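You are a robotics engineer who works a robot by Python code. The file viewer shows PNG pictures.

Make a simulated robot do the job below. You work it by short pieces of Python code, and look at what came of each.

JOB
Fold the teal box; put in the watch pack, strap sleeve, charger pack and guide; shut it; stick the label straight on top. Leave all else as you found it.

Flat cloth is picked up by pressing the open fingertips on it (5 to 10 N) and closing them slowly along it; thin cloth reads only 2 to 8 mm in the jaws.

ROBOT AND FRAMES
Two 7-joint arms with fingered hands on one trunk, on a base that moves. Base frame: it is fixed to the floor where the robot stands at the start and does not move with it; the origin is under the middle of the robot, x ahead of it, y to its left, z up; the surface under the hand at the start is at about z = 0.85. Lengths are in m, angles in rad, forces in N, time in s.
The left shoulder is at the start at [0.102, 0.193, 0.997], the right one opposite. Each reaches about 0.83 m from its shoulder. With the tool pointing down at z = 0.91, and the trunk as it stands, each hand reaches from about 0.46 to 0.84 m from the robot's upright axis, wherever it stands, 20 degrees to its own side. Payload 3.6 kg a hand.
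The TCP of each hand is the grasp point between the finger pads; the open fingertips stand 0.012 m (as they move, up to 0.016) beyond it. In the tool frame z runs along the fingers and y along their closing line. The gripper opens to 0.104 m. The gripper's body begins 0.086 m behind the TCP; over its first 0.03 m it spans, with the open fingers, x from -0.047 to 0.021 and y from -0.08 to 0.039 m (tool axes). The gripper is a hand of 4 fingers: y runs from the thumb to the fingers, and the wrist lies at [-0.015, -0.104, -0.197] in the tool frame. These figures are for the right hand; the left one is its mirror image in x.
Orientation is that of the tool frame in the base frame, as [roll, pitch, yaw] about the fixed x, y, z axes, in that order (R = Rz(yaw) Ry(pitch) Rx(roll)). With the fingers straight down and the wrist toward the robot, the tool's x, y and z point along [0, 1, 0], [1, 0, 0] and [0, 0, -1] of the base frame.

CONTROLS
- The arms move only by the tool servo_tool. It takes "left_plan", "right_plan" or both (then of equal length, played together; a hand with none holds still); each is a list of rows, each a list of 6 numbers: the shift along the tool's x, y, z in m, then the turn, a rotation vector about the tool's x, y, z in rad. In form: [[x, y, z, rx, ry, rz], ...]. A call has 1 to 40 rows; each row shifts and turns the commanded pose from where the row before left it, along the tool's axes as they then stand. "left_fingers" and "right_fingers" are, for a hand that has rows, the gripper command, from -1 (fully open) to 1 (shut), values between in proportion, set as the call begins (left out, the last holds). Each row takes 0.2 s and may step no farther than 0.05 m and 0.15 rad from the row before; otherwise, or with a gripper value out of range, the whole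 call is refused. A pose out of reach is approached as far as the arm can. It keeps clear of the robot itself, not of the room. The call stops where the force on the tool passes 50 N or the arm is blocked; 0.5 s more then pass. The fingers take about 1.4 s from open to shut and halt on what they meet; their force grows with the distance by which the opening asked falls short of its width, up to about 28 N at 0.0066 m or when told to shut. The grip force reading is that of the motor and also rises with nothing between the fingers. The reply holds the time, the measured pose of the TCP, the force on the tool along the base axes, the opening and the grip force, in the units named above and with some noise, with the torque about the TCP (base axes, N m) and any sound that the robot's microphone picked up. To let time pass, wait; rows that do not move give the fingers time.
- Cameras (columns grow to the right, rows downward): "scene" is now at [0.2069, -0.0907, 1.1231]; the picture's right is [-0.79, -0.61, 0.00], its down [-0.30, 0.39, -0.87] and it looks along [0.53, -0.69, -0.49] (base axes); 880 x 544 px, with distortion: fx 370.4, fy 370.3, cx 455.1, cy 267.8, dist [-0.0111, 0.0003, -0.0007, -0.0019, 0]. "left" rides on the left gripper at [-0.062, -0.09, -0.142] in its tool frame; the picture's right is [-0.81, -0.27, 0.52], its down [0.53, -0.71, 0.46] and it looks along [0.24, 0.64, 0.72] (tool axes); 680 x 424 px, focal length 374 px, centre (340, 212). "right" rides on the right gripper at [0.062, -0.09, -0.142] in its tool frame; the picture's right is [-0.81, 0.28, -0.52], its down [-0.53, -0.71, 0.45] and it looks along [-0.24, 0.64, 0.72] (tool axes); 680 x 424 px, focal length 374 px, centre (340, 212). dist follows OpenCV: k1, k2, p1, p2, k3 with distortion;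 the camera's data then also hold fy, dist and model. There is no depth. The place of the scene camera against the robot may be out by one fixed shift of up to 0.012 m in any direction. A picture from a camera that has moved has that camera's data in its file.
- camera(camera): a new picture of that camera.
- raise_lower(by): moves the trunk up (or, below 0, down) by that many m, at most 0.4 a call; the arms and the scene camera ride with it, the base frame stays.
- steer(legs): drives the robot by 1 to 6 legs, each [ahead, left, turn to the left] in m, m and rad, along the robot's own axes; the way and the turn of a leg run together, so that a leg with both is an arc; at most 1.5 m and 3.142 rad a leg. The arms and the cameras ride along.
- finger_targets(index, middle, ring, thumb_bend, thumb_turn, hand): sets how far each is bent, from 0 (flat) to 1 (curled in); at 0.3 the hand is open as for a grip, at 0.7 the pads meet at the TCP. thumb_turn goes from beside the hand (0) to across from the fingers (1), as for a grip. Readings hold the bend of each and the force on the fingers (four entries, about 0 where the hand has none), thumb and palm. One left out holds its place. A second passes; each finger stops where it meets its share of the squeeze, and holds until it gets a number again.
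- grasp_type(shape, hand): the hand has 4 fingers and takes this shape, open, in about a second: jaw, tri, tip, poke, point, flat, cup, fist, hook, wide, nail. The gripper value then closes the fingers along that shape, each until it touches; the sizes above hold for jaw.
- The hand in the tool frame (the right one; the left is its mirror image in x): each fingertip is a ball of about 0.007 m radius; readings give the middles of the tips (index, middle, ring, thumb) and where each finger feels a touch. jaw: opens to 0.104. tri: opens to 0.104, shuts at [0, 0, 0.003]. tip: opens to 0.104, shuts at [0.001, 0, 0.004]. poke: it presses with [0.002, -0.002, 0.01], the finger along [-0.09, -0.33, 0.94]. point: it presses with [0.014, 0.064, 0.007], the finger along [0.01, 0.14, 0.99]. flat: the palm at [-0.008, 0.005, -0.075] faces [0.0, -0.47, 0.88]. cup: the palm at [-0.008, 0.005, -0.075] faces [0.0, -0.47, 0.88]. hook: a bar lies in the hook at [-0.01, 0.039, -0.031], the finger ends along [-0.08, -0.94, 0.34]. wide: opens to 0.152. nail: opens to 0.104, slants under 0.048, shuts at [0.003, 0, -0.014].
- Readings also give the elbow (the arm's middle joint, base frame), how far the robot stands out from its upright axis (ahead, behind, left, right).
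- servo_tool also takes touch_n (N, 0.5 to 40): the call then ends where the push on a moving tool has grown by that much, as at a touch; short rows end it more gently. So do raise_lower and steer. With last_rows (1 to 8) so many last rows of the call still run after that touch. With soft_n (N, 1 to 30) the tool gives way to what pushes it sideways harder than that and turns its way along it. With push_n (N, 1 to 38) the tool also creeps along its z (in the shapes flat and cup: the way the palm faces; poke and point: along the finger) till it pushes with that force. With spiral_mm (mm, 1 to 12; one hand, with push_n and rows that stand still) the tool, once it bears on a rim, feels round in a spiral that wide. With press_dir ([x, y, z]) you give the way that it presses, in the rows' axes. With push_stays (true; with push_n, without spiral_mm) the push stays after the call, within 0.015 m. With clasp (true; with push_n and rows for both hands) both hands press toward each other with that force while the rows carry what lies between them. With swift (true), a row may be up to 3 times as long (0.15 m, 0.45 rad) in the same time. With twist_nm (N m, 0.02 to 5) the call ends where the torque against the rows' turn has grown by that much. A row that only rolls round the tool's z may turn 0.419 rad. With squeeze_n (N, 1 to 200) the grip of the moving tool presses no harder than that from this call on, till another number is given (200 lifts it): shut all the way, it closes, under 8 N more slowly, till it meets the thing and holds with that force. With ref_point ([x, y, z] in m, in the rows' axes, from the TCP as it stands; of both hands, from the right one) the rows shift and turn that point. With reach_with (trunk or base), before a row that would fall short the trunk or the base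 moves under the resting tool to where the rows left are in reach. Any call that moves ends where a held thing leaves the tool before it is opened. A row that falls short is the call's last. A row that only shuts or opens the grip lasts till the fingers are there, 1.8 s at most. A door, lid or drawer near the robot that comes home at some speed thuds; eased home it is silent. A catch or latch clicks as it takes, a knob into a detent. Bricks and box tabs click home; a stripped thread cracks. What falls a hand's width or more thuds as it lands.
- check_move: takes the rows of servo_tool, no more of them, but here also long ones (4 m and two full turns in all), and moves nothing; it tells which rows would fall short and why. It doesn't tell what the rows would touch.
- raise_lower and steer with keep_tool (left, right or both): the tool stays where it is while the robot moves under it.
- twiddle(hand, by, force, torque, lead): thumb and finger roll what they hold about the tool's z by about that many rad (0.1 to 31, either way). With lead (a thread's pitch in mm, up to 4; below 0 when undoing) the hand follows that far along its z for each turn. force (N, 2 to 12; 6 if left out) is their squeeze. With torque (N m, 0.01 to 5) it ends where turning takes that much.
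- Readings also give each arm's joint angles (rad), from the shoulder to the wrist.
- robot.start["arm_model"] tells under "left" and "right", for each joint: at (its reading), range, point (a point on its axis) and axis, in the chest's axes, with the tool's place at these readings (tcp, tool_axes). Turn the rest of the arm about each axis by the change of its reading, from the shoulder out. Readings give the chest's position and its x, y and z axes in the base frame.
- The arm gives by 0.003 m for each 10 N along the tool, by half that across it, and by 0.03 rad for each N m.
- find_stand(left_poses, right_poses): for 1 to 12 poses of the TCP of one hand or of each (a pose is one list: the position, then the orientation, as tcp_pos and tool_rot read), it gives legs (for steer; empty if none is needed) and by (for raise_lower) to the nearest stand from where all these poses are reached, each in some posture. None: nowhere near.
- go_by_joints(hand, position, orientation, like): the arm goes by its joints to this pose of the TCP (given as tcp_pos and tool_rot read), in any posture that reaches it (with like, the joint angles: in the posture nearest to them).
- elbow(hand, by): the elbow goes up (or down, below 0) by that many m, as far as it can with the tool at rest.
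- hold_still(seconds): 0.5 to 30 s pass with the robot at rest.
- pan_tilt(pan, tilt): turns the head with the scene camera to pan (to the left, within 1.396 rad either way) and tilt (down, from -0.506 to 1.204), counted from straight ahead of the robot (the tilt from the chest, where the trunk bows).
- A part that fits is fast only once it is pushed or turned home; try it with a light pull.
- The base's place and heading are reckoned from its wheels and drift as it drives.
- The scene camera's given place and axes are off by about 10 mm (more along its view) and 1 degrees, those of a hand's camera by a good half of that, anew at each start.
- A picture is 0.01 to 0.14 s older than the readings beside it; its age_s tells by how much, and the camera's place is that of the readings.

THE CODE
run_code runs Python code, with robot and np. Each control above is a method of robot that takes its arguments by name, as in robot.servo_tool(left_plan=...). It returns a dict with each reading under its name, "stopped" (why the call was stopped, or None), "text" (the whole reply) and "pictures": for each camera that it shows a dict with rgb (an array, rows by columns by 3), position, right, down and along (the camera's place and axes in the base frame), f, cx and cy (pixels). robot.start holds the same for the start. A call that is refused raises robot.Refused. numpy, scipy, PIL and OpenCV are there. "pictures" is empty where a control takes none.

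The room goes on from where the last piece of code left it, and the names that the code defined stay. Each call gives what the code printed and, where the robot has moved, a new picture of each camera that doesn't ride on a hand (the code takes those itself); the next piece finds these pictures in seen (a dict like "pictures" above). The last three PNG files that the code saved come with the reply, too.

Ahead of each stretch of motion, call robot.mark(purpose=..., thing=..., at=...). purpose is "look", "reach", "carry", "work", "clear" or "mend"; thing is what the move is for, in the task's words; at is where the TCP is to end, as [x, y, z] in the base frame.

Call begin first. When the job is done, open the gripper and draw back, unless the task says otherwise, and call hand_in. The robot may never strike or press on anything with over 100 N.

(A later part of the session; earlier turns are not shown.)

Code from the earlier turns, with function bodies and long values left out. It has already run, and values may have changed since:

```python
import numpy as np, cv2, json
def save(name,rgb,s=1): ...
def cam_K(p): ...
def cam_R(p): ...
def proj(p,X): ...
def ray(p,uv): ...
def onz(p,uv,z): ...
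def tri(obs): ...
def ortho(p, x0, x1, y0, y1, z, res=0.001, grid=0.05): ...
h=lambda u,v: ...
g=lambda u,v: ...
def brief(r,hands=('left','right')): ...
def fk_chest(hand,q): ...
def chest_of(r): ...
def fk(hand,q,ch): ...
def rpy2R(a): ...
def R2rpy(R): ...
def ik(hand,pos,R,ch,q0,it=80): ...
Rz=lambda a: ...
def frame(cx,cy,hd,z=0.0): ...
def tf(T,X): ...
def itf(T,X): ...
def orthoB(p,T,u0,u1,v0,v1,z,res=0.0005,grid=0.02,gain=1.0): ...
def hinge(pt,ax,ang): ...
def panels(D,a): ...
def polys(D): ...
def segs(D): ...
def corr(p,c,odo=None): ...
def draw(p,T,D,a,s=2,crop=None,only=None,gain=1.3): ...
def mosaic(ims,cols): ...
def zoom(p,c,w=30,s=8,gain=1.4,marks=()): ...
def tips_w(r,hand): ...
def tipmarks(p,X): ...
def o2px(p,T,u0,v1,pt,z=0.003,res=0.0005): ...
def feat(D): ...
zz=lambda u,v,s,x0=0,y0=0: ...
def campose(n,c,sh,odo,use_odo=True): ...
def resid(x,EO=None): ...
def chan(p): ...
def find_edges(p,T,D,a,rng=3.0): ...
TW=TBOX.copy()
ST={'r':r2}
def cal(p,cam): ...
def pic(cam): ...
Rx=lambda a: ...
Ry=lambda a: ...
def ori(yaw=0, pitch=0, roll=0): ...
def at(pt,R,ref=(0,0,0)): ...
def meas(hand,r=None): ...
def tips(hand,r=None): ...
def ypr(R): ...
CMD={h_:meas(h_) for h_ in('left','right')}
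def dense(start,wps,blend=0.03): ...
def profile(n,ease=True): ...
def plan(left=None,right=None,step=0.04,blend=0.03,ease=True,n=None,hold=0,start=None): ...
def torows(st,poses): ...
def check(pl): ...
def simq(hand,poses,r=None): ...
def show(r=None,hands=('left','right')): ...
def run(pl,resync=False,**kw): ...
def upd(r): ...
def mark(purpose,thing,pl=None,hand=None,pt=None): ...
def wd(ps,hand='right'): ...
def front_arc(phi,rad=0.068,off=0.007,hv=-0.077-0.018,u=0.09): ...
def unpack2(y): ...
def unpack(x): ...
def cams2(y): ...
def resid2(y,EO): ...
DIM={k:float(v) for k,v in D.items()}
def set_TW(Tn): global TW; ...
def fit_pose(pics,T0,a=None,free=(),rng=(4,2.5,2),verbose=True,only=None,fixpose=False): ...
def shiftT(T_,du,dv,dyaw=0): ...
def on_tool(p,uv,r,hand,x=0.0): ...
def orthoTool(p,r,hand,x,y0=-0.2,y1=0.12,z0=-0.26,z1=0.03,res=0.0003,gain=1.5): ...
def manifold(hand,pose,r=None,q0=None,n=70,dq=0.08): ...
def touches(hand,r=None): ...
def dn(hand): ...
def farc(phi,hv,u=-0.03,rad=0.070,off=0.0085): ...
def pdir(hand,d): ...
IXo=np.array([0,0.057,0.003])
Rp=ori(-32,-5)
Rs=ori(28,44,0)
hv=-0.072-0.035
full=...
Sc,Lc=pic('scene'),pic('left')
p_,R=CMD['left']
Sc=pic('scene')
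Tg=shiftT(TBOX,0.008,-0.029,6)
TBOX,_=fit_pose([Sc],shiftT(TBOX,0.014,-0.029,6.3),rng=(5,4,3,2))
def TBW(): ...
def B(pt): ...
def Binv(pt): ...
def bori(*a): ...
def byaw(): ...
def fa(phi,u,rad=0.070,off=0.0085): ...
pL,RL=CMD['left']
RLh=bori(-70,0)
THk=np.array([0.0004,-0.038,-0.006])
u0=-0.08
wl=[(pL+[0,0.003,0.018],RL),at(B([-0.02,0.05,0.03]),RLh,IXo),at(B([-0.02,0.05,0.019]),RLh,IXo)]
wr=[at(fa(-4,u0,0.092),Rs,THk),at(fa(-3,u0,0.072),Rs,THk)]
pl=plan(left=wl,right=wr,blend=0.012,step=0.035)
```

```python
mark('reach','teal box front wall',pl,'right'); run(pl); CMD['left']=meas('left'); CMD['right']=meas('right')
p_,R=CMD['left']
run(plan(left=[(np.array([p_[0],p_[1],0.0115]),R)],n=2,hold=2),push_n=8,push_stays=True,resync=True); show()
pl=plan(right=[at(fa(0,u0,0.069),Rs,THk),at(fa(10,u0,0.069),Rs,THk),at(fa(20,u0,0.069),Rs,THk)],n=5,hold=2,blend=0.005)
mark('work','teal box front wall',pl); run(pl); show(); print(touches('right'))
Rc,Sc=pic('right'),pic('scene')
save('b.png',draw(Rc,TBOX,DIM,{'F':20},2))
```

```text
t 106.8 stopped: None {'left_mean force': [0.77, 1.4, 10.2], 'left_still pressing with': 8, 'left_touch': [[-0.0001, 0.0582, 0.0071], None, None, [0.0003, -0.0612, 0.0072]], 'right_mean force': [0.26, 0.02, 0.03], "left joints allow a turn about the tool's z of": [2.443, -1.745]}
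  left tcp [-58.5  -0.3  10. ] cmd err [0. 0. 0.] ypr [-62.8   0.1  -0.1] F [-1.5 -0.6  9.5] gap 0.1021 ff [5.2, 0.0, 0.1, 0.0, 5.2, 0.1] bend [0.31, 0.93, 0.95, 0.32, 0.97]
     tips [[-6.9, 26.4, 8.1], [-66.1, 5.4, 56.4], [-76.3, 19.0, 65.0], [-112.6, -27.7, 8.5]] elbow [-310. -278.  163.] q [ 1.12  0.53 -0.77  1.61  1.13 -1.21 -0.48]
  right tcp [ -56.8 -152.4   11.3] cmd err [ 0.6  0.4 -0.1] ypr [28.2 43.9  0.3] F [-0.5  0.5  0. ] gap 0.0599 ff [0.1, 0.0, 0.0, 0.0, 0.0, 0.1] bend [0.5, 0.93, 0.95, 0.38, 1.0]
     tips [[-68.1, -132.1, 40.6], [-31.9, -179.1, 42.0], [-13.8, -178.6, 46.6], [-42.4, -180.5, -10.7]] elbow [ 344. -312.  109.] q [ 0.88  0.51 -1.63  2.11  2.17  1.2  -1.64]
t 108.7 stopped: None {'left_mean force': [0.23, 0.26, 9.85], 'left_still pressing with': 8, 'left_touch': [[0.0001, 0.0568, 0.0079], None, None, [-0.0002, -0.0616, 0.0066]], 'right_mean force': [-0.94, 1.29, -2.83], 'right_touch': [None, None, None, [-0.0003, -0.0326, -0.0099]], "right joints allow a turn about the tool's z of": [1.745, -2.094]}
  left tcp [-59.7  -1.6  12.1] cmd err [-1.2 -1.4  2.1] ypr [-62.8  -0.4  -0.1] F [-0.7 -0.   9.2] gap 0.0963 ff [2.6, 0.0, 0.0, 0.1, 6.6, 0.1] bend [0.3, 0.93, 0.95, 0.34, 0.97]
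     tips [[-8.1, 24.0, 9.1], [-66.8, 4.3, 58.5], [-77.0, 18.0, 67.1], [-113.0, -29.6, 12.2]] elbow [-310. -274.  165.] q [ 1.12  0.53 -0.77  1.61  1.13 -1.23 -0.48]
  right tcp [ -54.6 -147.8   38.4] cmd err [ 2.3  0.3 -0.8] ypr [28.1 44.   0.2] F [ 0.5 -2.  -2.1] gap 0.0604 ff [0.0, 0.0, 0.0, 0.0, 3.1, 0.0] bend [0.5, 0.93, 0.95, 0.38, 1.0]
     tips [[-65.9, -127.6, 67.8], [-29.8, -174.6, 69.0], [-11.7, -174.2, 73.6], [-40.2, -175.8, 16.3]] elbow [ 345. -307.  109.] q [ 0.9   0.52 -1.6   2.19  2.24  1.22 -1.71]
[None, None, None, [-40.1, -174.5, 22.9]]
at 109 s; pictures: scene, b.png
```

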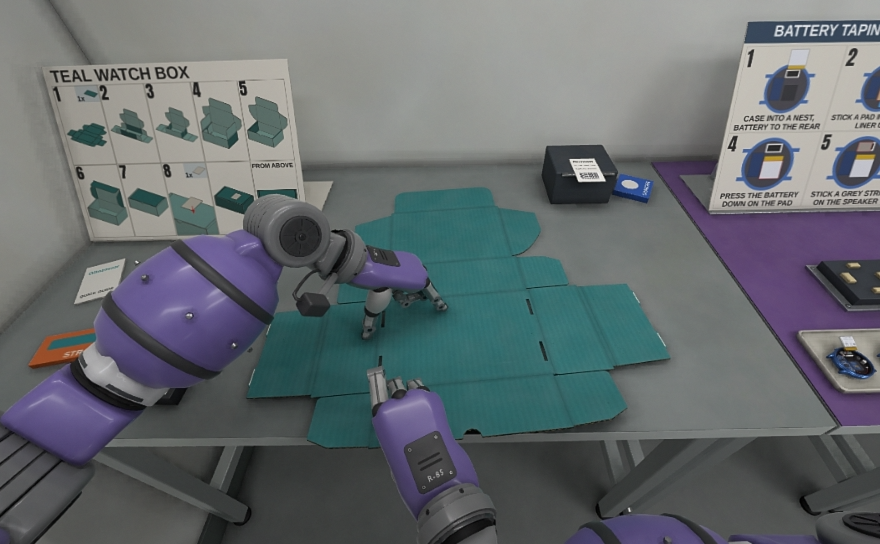

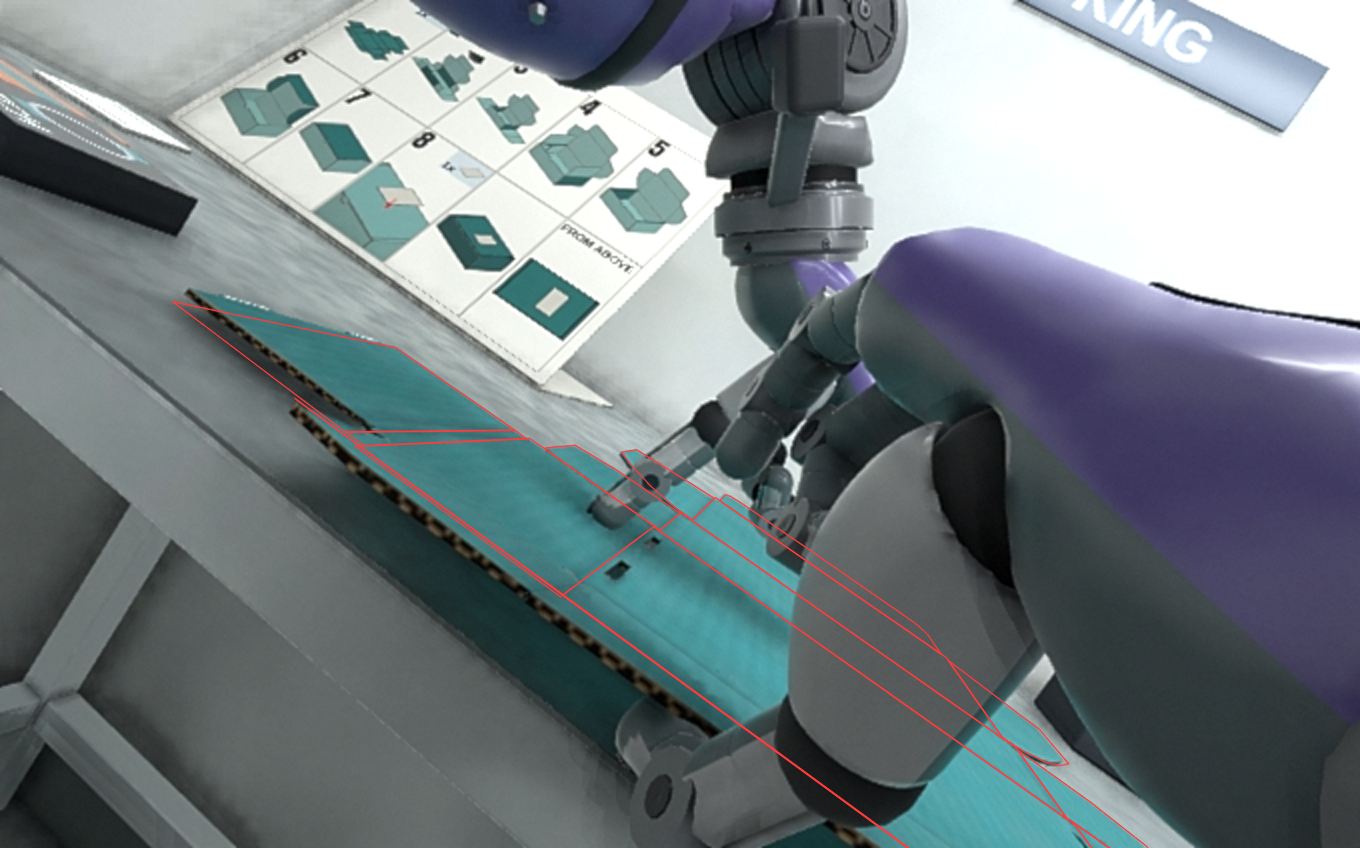

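```python
run(plan(left=[CMD['left']],n=1,hold=2),push_n=15,push_stays=True,resync=True)
pl=plan(right=[at(fa(35,-0.075,0.069),ori(33,46),THk),at(fa(55,-0.06,0.068),ori(42,48),THk),at(fa(75,-0.03,0.068),ori(50,47),THk),at(fa(90,0.0,0.068),ori(55,45),THk)],step=0.025,hold=2,blend=0.012)
check(pl); mark('work','teal box front wall',pl); run(pl); show(); print(touches('right'))
Rc,Sc,Lc=pic('right'),pic('scene'),pic('left')
save('b.png',mosaic([draw(Lc,TBOX,DIM,{'F':90},1.3),draw(Rc,TBOX,DIM,{'F':90},1.3)],2))
save('a.png',draw(Sc,TBOX,DIM,{'F':90},2,crop=(200,700,150,500)))
```

```text
right 11 every row is in reach | right fingertips at the last pose, as now bent (base frame): [[0.467, -0.304, 0.972], [0.409, -0.292, 0.972], [0.396, -0.304, 0.976], [0.417, -0.285, 0.919]]
t 113.1 stopped: None {'left_mean force': [0.0, -1.73, 15.03], 'left_still pressing with': 15, 'left_touch': [[-0.0025, 0.0576, 0.0087], None, None, [-0.0028, -0.0635, 0.0081]], 'right_mean force': [0.2, 4.03, 0.21], 'right_touch': [None, None, None, [-0.0036, -0.036, 0.0028]], "right joints allow a turn about the tool's z of": [2.269, -5.061]}
  left tcp [-58.9   0.9  11.1] cmd err [-0.   2.7  0.6] ypr [-62.3   0.7   0.1] F [-0.8  0.8 15.4] gap 0.0874 ff [9.0, 0.1, 0.1, 0.1, 6.6, 0.1] bend [0.34, 0.93, 0.95, 0.38, 0.96]
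     tips [[-11.5, 25.9, 8.4], [-66.8, 6.1, 57.5], [-77.2, 19.6, 66.0], [-109.1, -27.1, 9.4]] elbow [-310. -277.  163.] q [ 1.11  0.53 -0.76  1.61  1.13 -1.21 -0.48]
  right tcp [  6.8 -91.2  94.6] cmd err [ 2.6 -2.   2.5] ypr [55.1 45.2 -0.1] F [-1.  -2.9  0.5] gap 0.0601 ff [0.0, 0.0, 0.1, 0.0, 3.5, 0.2] bend [0.5, 0.93, 0.95, 0.38, 1.0]
     tips [[-12.0, -78.7, 124.5], [41.5, -104.3, 124.5], [57.5, -95.7, 129.0], [32.0, -109.2, 71.8]] elbow [ 457. -282.  231.] q [ 1.25  0.97 -1.52  2.22  2.38  0.39 -1.42]
[None, None, None, [28.1, -101.5, 67.1]]
at 114 s; pictures: scene, b.png, a.png
```

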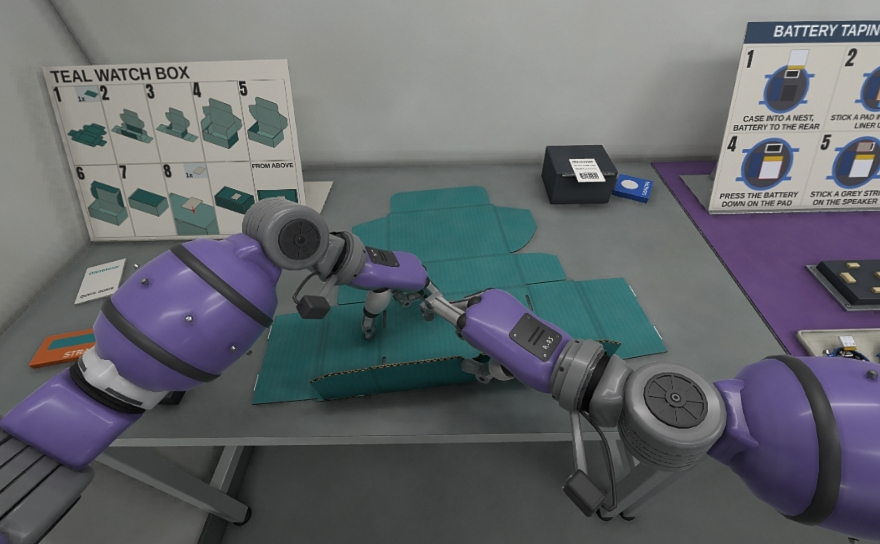

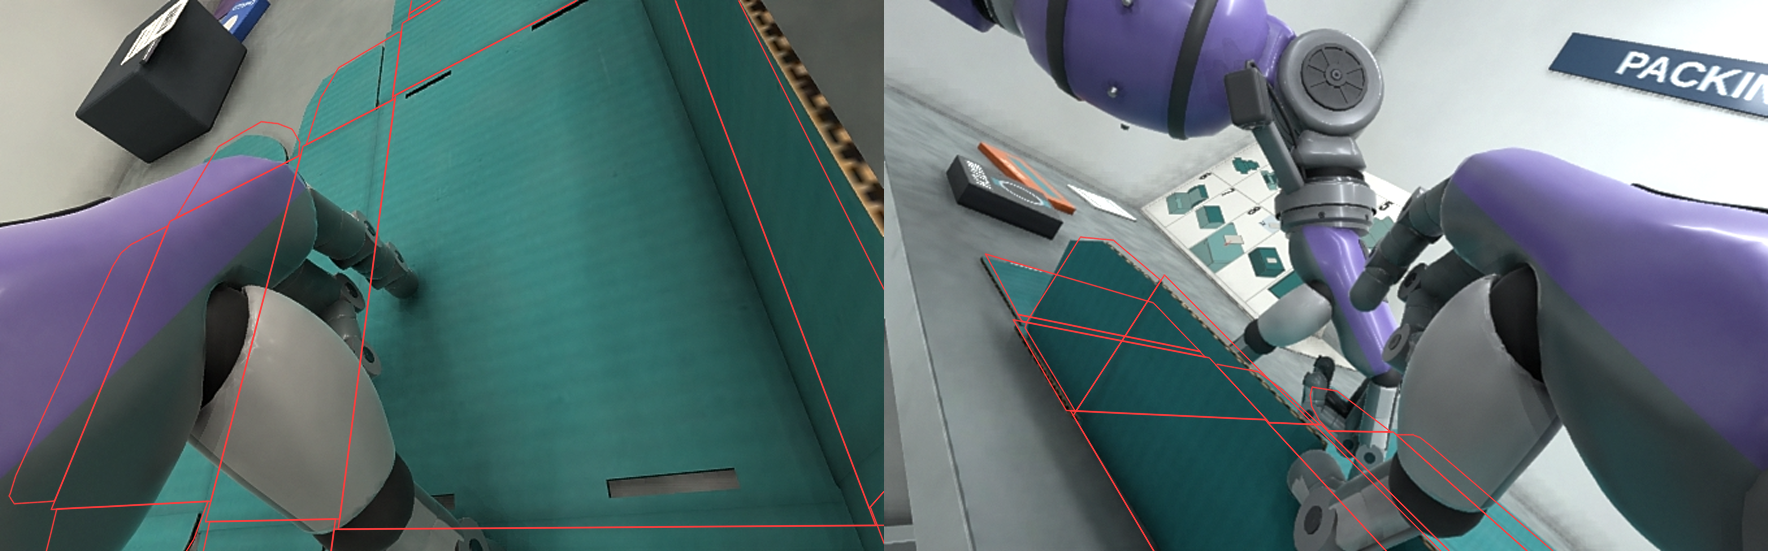

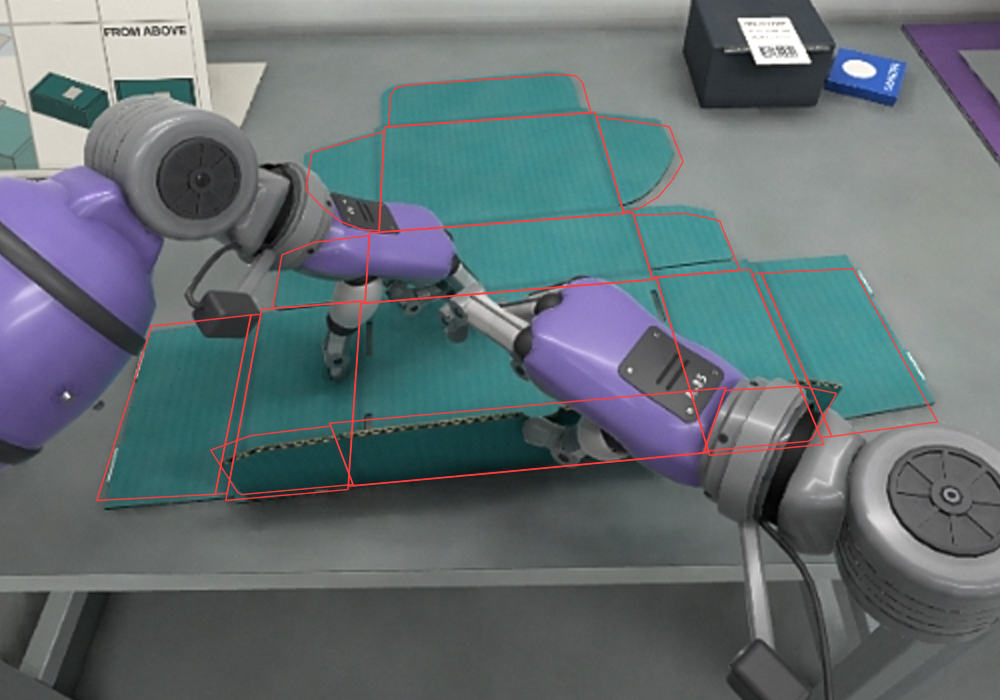

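```python
FLAT=['base','Bk','lid','flap','BR','BL','WR','WL','R2R','R2L']
TBOX,_=fit_pose([Sc],shiftT(TBOX,0.003,0.003,2),a={'F':88},rng=(5,4,3,2),only=FLAT)
t_=Binv(np.array(touches('right')[3])/1000); print('contact in box',t_,'angle',np.degrees(np.arctan2(t_[2]-0.0015,-(t_[1]+0.0764+0.0015))), 'ball',Binv(tips('right')[3]))
save('a.png',draw(Sc,TBOX,DIM,{'F':88},2,crop=(200,700,150,500)))
```

```text
box at [ 21.5 -18.3   3.1] yaw 9.25 {} n [104] rms 0.38
contact in box [-0.0069 -0.0832  0.0671] angle 85.39140668818624 ball [-0.0042 -0.0914  0.0718]
at 114 s; pictures: a.png
```

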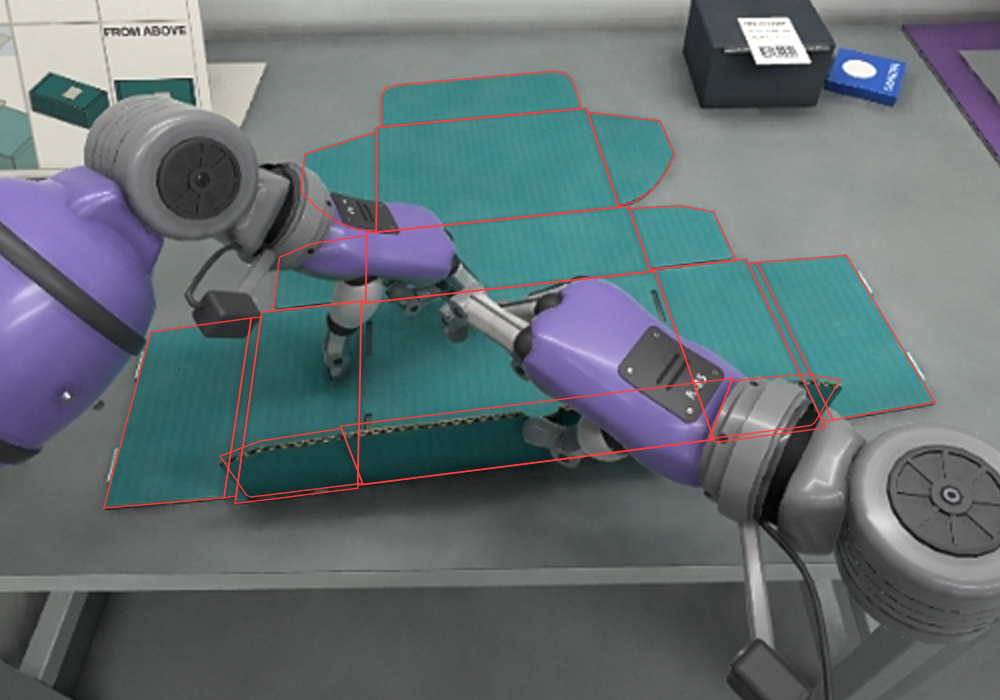

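```python
Rf=ori(55,42)
pl=plan(right=[at(fa(100,0.010,0.064),ori(55,44),THk),at(fa(116,0.018,0.062),Rf,THk)],n=4,hold=1,blend=0.008)
mark('work','teal box front wall',pl); run(pl); r_ov=ST['r']; S_ov=pic('scene'); L_ov=pic('left')
pl=plan(right=[at(fa(100,0.016,0.062),Rf,THk),at(fa(74,0.012,0.064),Rf,THk)],n=4,blend=0.008)
mark('clear','teal box front wall',pl); run(pl); show(r_ov); print(touches('right',r_ov)); show()
Rc,Sc,Lc=pic('right'),pic('scene'),pic('left')
TBOX,_=fit_pose([Sc],TBOX,a={'F':88},rng=(4,3,2),only=FLAT)
t_=Binv(np.array(touches('right',r_ov)[3])/1000); print('angle',np.degrees(np.arctan2(t_[2]-0.0015,-(t_[1]+0.0764+0.0015))))
save('a.png',mosaic([draw(S_ov,TBOX,DIM,{'F':110},2,crop=(230,680,250,450)),draw(Sc,TBOX,DIM,{'F':88},2,crop=(230,680,250,450))],1))
save('b.png',mosaic([draw(Lc,TBOX,DIM,{'F':88},1.3),draw(Rc,TBOX,DIM,{'F':88},1.3)],2))
```

```text
t 116.0 stopped: None {'left_still pressing with': 15, 'left_touch': [[-0.0032, 0.0569, 0.009], None, None, [-0.0034, -0.0639, 0.0086]], 'right_touch': [None, None, None, [-0.0039, -0.0366, 0.0044]], "right joints allow a turn about the tool's z of": [0.873, -4.887]}
  left tcp [-58.7   0.9  11.3] cmd err [0.2 2.7 0.8] ypr [-62.2   0.7   0.1] F [-0.3  1.2 15.3] gap 0.0871 ff [8.6, 0.0, 0.1, 0.0, 6.7, 0.1] bend [0.35, 0.93, 0.95, 0.38, 0.96]
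     tips [[-11.4, 26.0, 8.6], [-66.6, 6.2, 57.7], [-77.1, 19.6, 66.2], [-109.3, -26.2, 10.1]] elbow [-310. -277.  163.] q [ 1.11  0.53 -0.76  1.61  1.13 -1.21 -0.48]
  right tcp [ 23.3 -54.1  85.4] cmd err [-0.3 44.3  3.8] ypr [55.  42.3  0.2] F [-0.1 -3.6  1.4] gap 0.0601 ff [0.0, 0.1, 0.0, 0.0, 3.4, 0.0] bend [0.5, 0.93, 0.95, 0.38, 1.0]
     tips [[3.4, -40.6, 114.1], [56.8, -66.2, 117.1], [72.7, -57.5, 121.9], [48.8, -72.5, 63.5]] elbow [ 457. -273.  241.] q [ 1.32  0.98 -1.52  2.1   2.43  0.28 -1.38]
[None, None, None, [45.3, -64.8, 57.5]]
t 118.8 stopped: None {'left_still pressing with': 15, 'left_touch': [[-0.0036, 0.0587, 0.0093], None, None, [-0.0015, -0.0624, 0.0085]], 'right_touch': [None, None, None, [-0.0053, -0.0329, -0.0045]], "right joints allow a turn about the tool's z of": [2.269, -4.887]}
  left tcp [-57.6   0.3  11.8] cmd err [1.3 2.2 1.3] ypr [-62.4   0.8   0.1] F [ 0.4  0.6 16.2] gap 0.0882 ff [9.1, 0.0, 0.0, 0.0, 6.4, 0.1] bend [0.35, 0.93, 0.95, 0.36, 0.97]
     tips [[-9.6, 24.4, 8.6], [-65.6, 5.6, 58.1], [-76.0, 19.0, 66.7], [-108.4, -26.6, 10.5]] elbow [-310. -280.  161.] q [ 1.11  0.53 -0.76  1.61  1.13 -1.2  -0.48]
  right tcp [ 26.3 -96.8  81.1] cmd err [ 2.7  1.6 -0.5] ypr [54.8 42.1  0. ] F [ 1.5 -1.1 -0.1] gap 0.0604 ff [0.1, 0.0, 0.0, 0.1, 1.3, 0.0] bend [0.5, 0.93, 0.95, 0.38, 1.0]
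     tips [[6.3, -83.3, 109.7], [59.6, -109.1, 112.9], [75.5, -100.4, 117.9], [51.7, -115.7, 59.1]] elbow [ 470. -293.  242.] q [ 1.27  1.03 -1.56  2.24  2.39  0.37 -1.41]
box at [ 21.5 -18.3   3.1] yaw 9.23 {} n [107] rms 0.3
angle 116.75282612528008
at 120 s; pictures: scene, a.png, b.png
```

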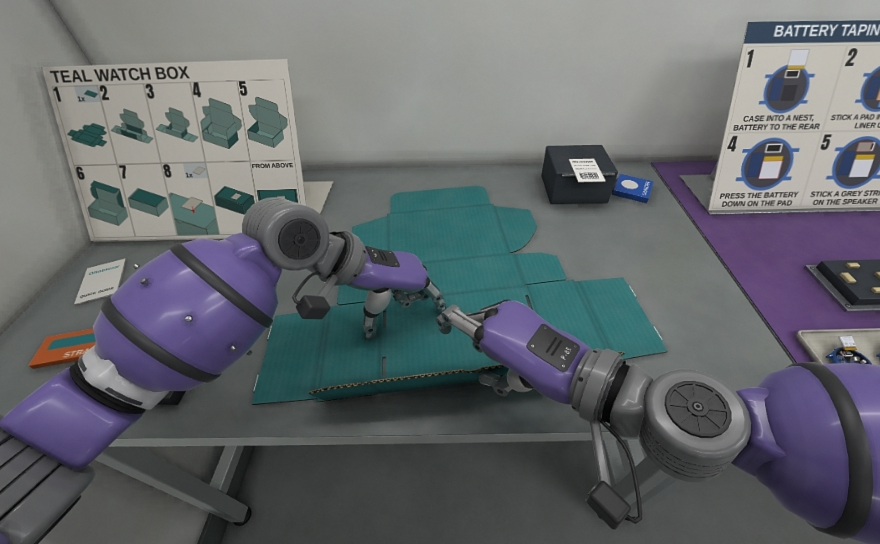

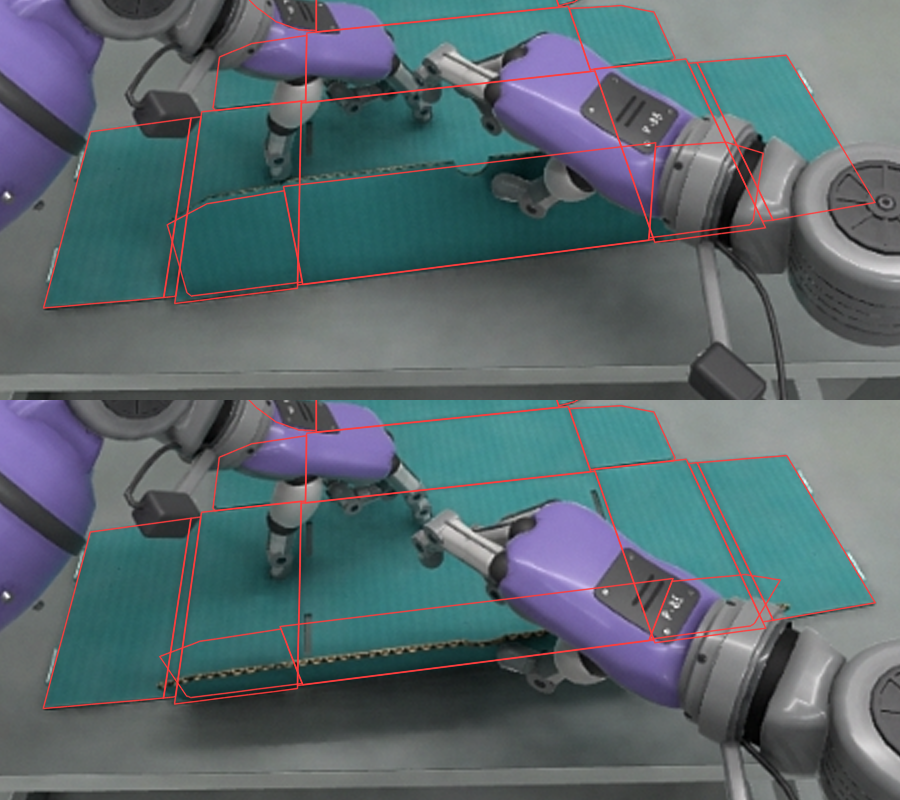

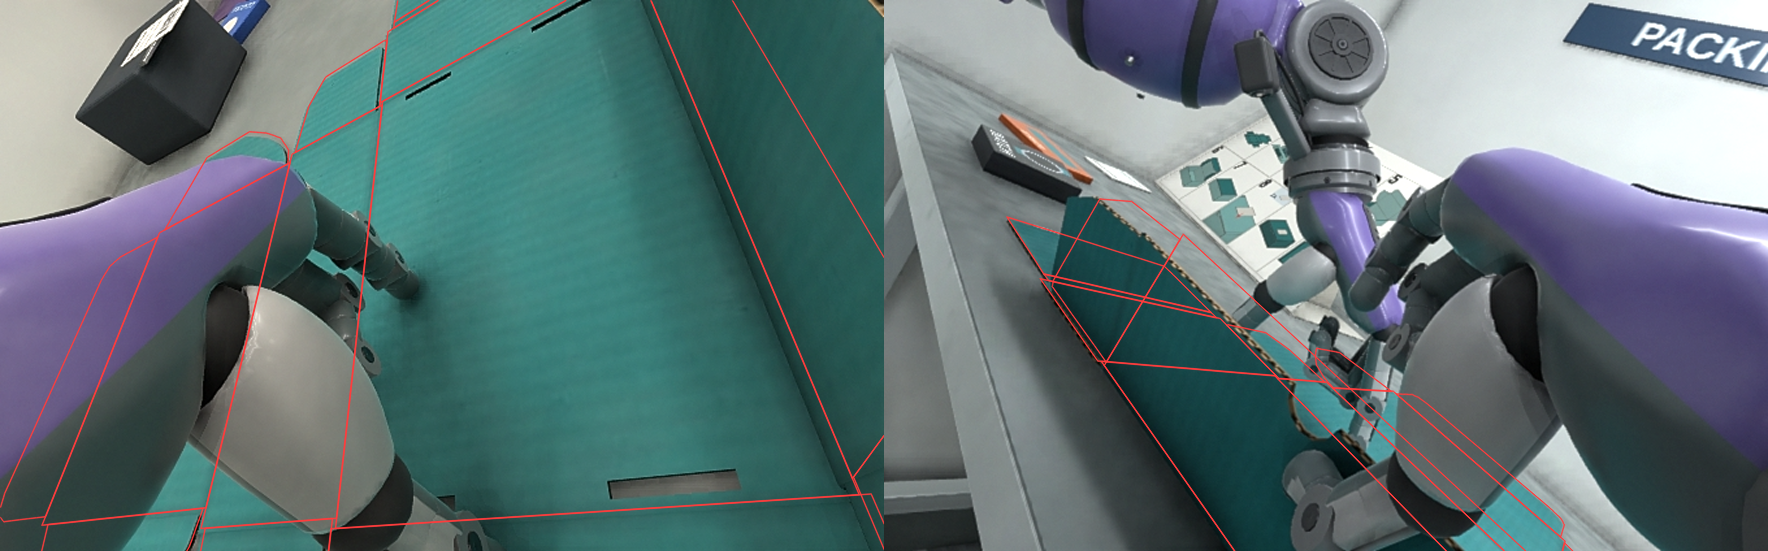

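```python
pl=plan(right=[at(fa(60,0.012,0.066),Rf,THk),at(fa(40,0.012,0.066),Rf,THk)],n=4,hold=1,blend=0.008)
mark('clear','teal box front wall',pl); run(pl); show(hands=['right']); print(touches('right'))
Rc,Sc,Lc=pic('right'),pic('scene'),pic('left')
def multi(p,T_,a,key,vals,s=2,crop=None,only=None):
    im=cv2.resize(np.clip(np.asarray(p['rgb'])*1.4,0,255).astype(np.uint8),None,fx=s,fy=s,interpolation=cv2.INTER_CUBIC)
    cols=[(255,60,60),(255,255,0),(60,255,60),(60,160,255),(255,60,255),(255,255,255)]
    for v,cl in zip(vals,cols):
        aa=dict(a); aa[key]=v; P=panels(DIM,aa)
        for k,pl_ in polys(DIM).items():
            if k not in (only or [key]): continue
            X=np.c_[np.array(pl_,float)*1e-3,np.zeros(len(pl_))]; X=np.r_[X,X[:1]]
            X=np.concatenate([np.linspace(X[i],X[i+1],6) for i in range(len(pl_))]); uv=(proj(p,tf(T_@P[k],X))+.5)*s-.5
            for i in range(len(uv)-1):
                if uv[i:i+2].min()>-5000: cv2.line(im,tuple(np.round(uv[i]*4).astype(int)),tuple(np.round(uv[i+1]*4).astype(int)),cl,1,cv2.LINE_AA,2)
    if crop: im=im[int(crop[2]*s):int(crop[3]*s),int(crop[0]*s):int(crop[1]*s)]
    return im
save('a.png',multi(Sc,TBOX,{},'F',[40,50,60,70],3,(230,680,300,480),only=['F','FL','FR']))
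save('b.png',multi(Rc,TBOX,{},'F',[40,50,60,70],2,only=['F','FL']))
```

```text
t 121.7 stopped: None {'left_still pressing with': 15, 'left_touch': [[-0.003, 0.0582, 0.0085], None, None, [-0.0021, -0.0638, 0.0079]], "right joints allow a turn about the tool's z of": [2.269, -4.887]}
  right tcp [  30.6 -127.8   58. ] cmd err [ 2.2  0.5 -0.4] ypr [54.8 42.1  0. ] F [-0.8  0.3  0. ] gap 0.0596 ff [0.1, 0.1, 0.0, 0.1, 0.1, 0.0] bend [0.5, 0.93, 0.95, 0.38, 1.0]
     tips [[10.6, -114.2, 86.6], [63.9, -140.0, 89.8], [79.8, -131.4, 94.8], [56.7, -146.4, 36.2]] elbow [ 476. -311.  225.] q [ 1.13  1.05 -1.53  2.26  2.22  0.4  -1.36]
[]
at 123 s; pictures: scene, a.png, b.png
```

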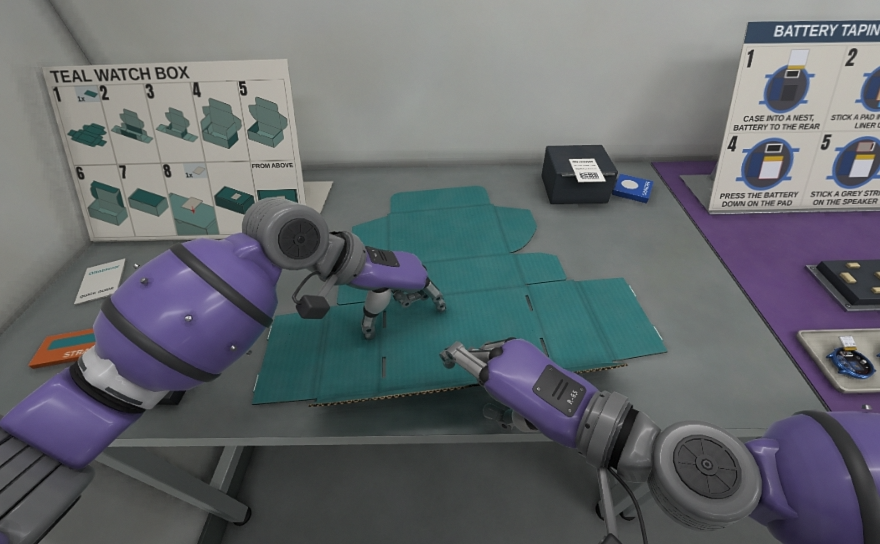

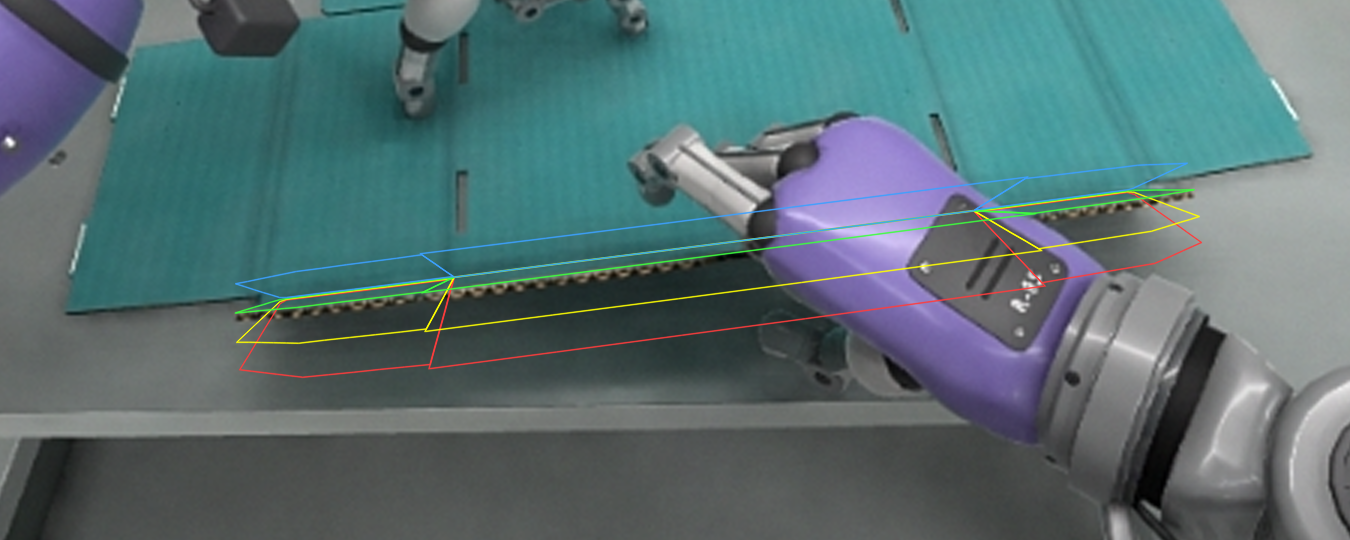

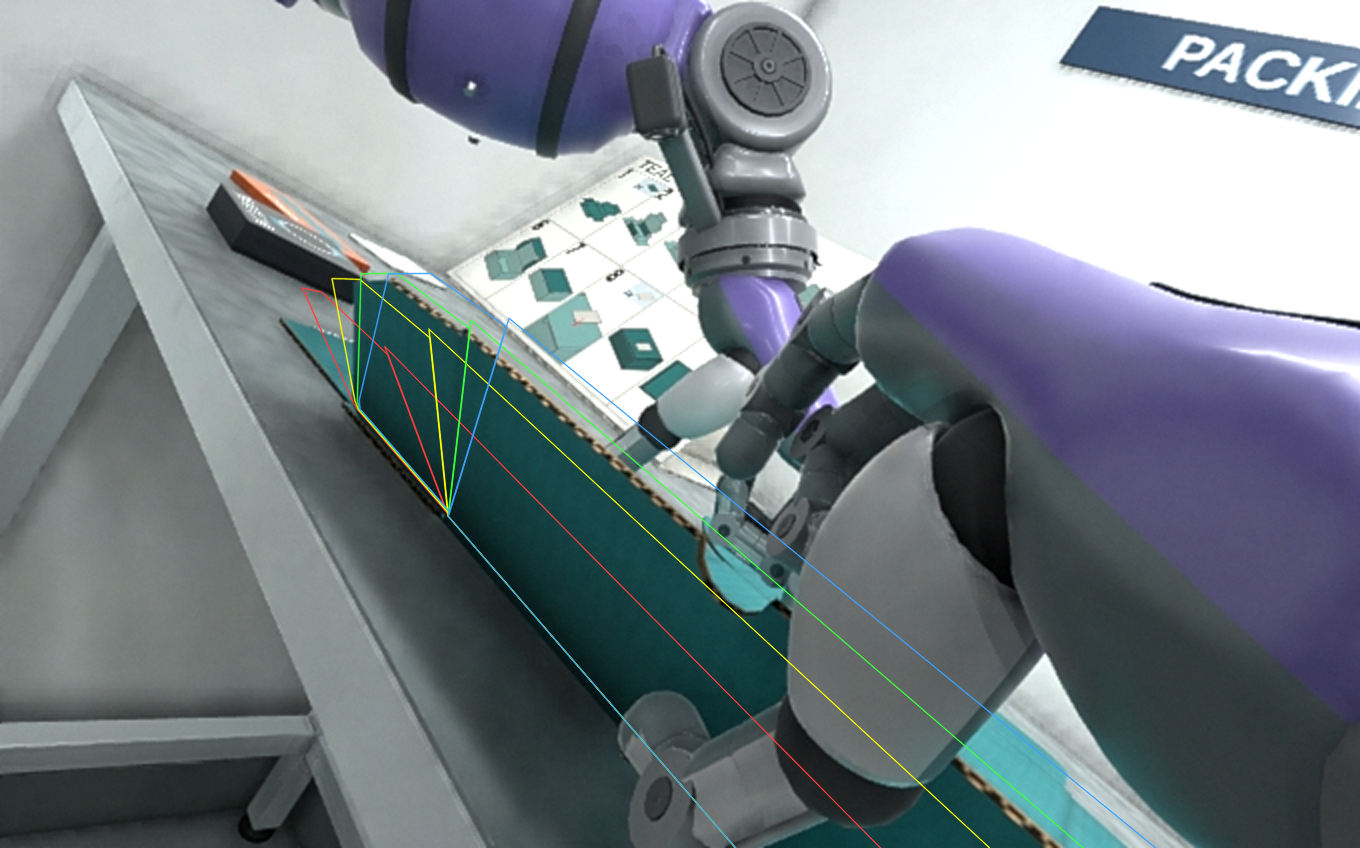

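```python
ANGS={'F':60.}
def chain2(a,b,l1,l2,out):
    d=b-a; L=np.linalg.norm(d); u=d/L
    if L>=l1+l2: return a+u*L*l1/(l1+l2)
    x=(l1*l1-l2*l2+L*L)/(2*L); n=out-u*(out@u); n/=np.linalg.norm(n)
    return a+u*x+n*np.sqrt(max(l1*l1-x*x,0))
def hand_spheres(hand,tp):
    sx=1 if hand=='right' else -1; tp=np.array(tp,float)*1000*[sx,1,1]; S=[]
    def cap(a,b,r0,r1,nm):
        a=np.array(a,float);b=np.array(b,float); n=max(2,int(np.linalg.norm(b-a)/6)+1)
        for t in np.linspace(0,1,n): S.append((a+(b-a)*t,r0+(r1-r0)*t,nm))
    for i,(nm,m) in enumerate((('index',[9,33,-78]),('middle',[-12,36,-81]),('ring',[-32,33,-80]))):
        m=np.array(m,float); t=tp[i]; d=t-m; out=np.array([0,d[2],-d[1]]); L=np.linalg.norm(d)
        l1=47 if i==0 else 50; l2=min(37 if i==0 else 40,max(24,L*0.45))
        pip=chain2(m,t,l1,l2,out); cap(m,pip,9,9,nm); cap(pip,t,9,7.5,nm+'_tip')
    cm=np.array([3,-29,-94.]); t=tp[3]; d=t-cm; ip=chain2(cm,t,77,24,np.array([0,-d[2],d[1]]))
    mc=cm+(ip-cm)*0.58; cap(cm+(mc-cm)*.25,cm+(mc-cm)*.6,17,16,'thenar'); cap(mc,ip,10,9.5,'thumb'); cap(ip,t,9,7.5,'thumb_tip')
    for x_ in(8,-12,-31): cap([x_,24,-84],[x_*.5-7,-45,-117],15,19,'palm')
    cap([-15,-60,-135],[-15,-75,-158],32,34,'flange'); cap([-15,-104,-197],[-15,-104,-197],52,52,'wrist')
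    cap([66,-98,-152],[66,-98,-152],22,22,'camera'); cap([15,-70,-140],[62,-95,-150],7,7,'bracket')
    C=np.array([s[0] for s in S])*[sx,1,1]/1000
    return C,np.array([s[1] for s in S])/1000,np.array([s[2] for s in S])
def pdist(Tp,poly,X):
    L=itf(Tp,X); poly=np.array(poly,float)*1e-3; P2=L[:,:2]; dmin=np.full(len(X),1e9); ins=np.zeros(len(X),bool)
    for i in range(len(poly)):
        a,b=poly[i],poly[(i+1)%len(poly)]; e=b-a; t=np.clip((P2-a)@e/(e@e),0,1)
        dmin=np.minimum(dmin,np.linalg.norm(P2-a-t[:,None]*e,axis=1))
        if abs(e[1])>1e-9: ins^=((a[1]>P2[:,1])!=(b[1]>P2[:,1]))&(P2[:,0]<a[0]+(P2[:,1]-a[1])*e[0]/e[1])
    dz=np.maximum(np.abs(L[:,2]+0.0015)-0.0015,0)
    return np.hypot(np.where(ins,0,dmin),dz)
def clear(hand,pose,tp,a,Tb=None,lim=0.012,skip=()):
    Tb=np.linalg.inv(TW)@TBOX if Tb is None else Tb
    C,Rr,N=hand_spheres(hand,tp); X=C@pose[1].T+pose[0]; P=panels(DIM,a); out={}
    for k,pl_ in polys(DIM).items():
        d=pdist(Tb@P[k],pl_,X)-Rr
        for nm in set(N[d<lim]):
            if nm not in skip and (nm,k) not in skip: out[str(nm)+':'+k]=round(float(d[N==nm].min()*1000))
    d=np.where(X[:,1]+Rr>-0.1604+0.0455*X[:,0],X[:,2]-Rr,1)
    for nm in set(N[d<lim]):
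        if nm not in skip: out[str(nm)+':table']=round(float(d[N==nm].min()*1000))
    return out
def handgap(pl_,tl,pr,tr):
    C1,R1_,N1=hand_spheres('left',tl); C2,R2_,N2=hand_spheres('right',tr)
    Dm=np.linalg.norm((C1@pl_[1].T+pl_[0])[:,None]-(C2@pr[1].T+pr[0])[None],axis=2)-R1_[:,None]-R2_[None]
    i,j=np.unravel_index(Dm.argmin(),Dm.shape); return round(Dm.min()*1000),str(N1[i]),str(N2[j])
def drawhand(im,p,hand,s,r=None,off=(0,0)):
    r=r or ST['r']; C,Rr,N=hand_spheres(hand,r[hand+'_fingertips']); X=C@rpy2R(r[hand+'_tool_rot']).T+np.array(r[hand+'_tcp_pos'])
    uv=proj(p,X); d=(X-np.array(p['position']))@cam_R(p)[2]
    for (a,b),dd,rr in zip(uv,d,Rr):
        if a>-1000 and dd>0.03: cv2.circle(im,(int((a+.5)*s),int((b+.5)*s)),int(rr*p['f']/dd*s),(255,255,0),1,cv2.LINE_AA)
    return im
im=draw(Sc,TBOX,DIM,ANGS,2.4); drawhand(im,Sc,'left',2.4); drawhand(im,Sc,'right',2.4); save('a.png',im[450:1300,450:1850])
# crank path for the right thumb
tpR=ST['r']['right_fingertips']
def back_pt(phi,rad,u,off=0.009,wing=0,lid=0):
    P=panels(DIM,{'Bk':phi,'WR':wing,'lid':lid}); return B(tf(P['WR'],[u,0.0764+rad,-0.003-off])+[0,0,0.003])
CR=[(8,0.135,0.153,48,45),(25,0.15,0.16,52,47),(45,0.168,0.162,65,50),(65,0.172,0.162,80,52),(85,0.172,0.162,85,52),(110,0.172,0.162,85,48),(135,0.172,0.162,85,42),(155,0.172,0.162,85,38)]
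for phi,rad,u,yw,pt in CR:
    a={'F':60,'Bk':phi,'WR':8,'lid':8}; pose=at(back_pt(phi,rad,u,wing=8,lid=8),bori(yw-9 if phi<10 else yw-3,pt),THk)
    print(phi,(pose[0]+pose[1]@THk).round(3),wd([pose]),clear('right',pose,tpR,a))
```

```text
8 [0.14  0.214 0.024] [0.607] {'thumb:WR': 0, 'thumb_tip:WR': 0}
25 [0.147 0.215 0.071] [0.619] {'ring_tip:WR': 10, 'thumb:WR': -3, 'ring:WR': 10, 'thumb_tip:WR': -2}
45 [0.152 0.194 0.128] [0.626] {'index_tip:lid': 10, 'index_tip:WR': 7, 'thumb:WR': 0, 'thumb_tip:WR': -2}
65 [0.16  0.147 0.162] [0.623] {'index_tip:lid': 4, 'index_tip:flap': 8, 'index_tip:WR': 6, 'thumb:WR': 3, 'thumb_tip:WR': 0}
85 [0.169 0.089 0.175] [0.584] {'index_tip:lid': 7, 'index_tip:flap': 10, 'index_tip:WR': 9, 'thumb:WR': 3, 'thumb_tip:WR': 0}
110 [0.181 0.017 0.161] [0.517] {'thumb:WR': 3, 'thumb_tip:WR': 0}
135 [ 0.191 -0.043  0.118] [0.469] {'thumb:WR': 5, 'thumb_tip:WR': 1}
155 [ 0.196 -0.074  0.067] [0.455] {'thumb:WR': 6, 'thumb_tip:WR': 1}
at 123 s; pictures: a.png
```

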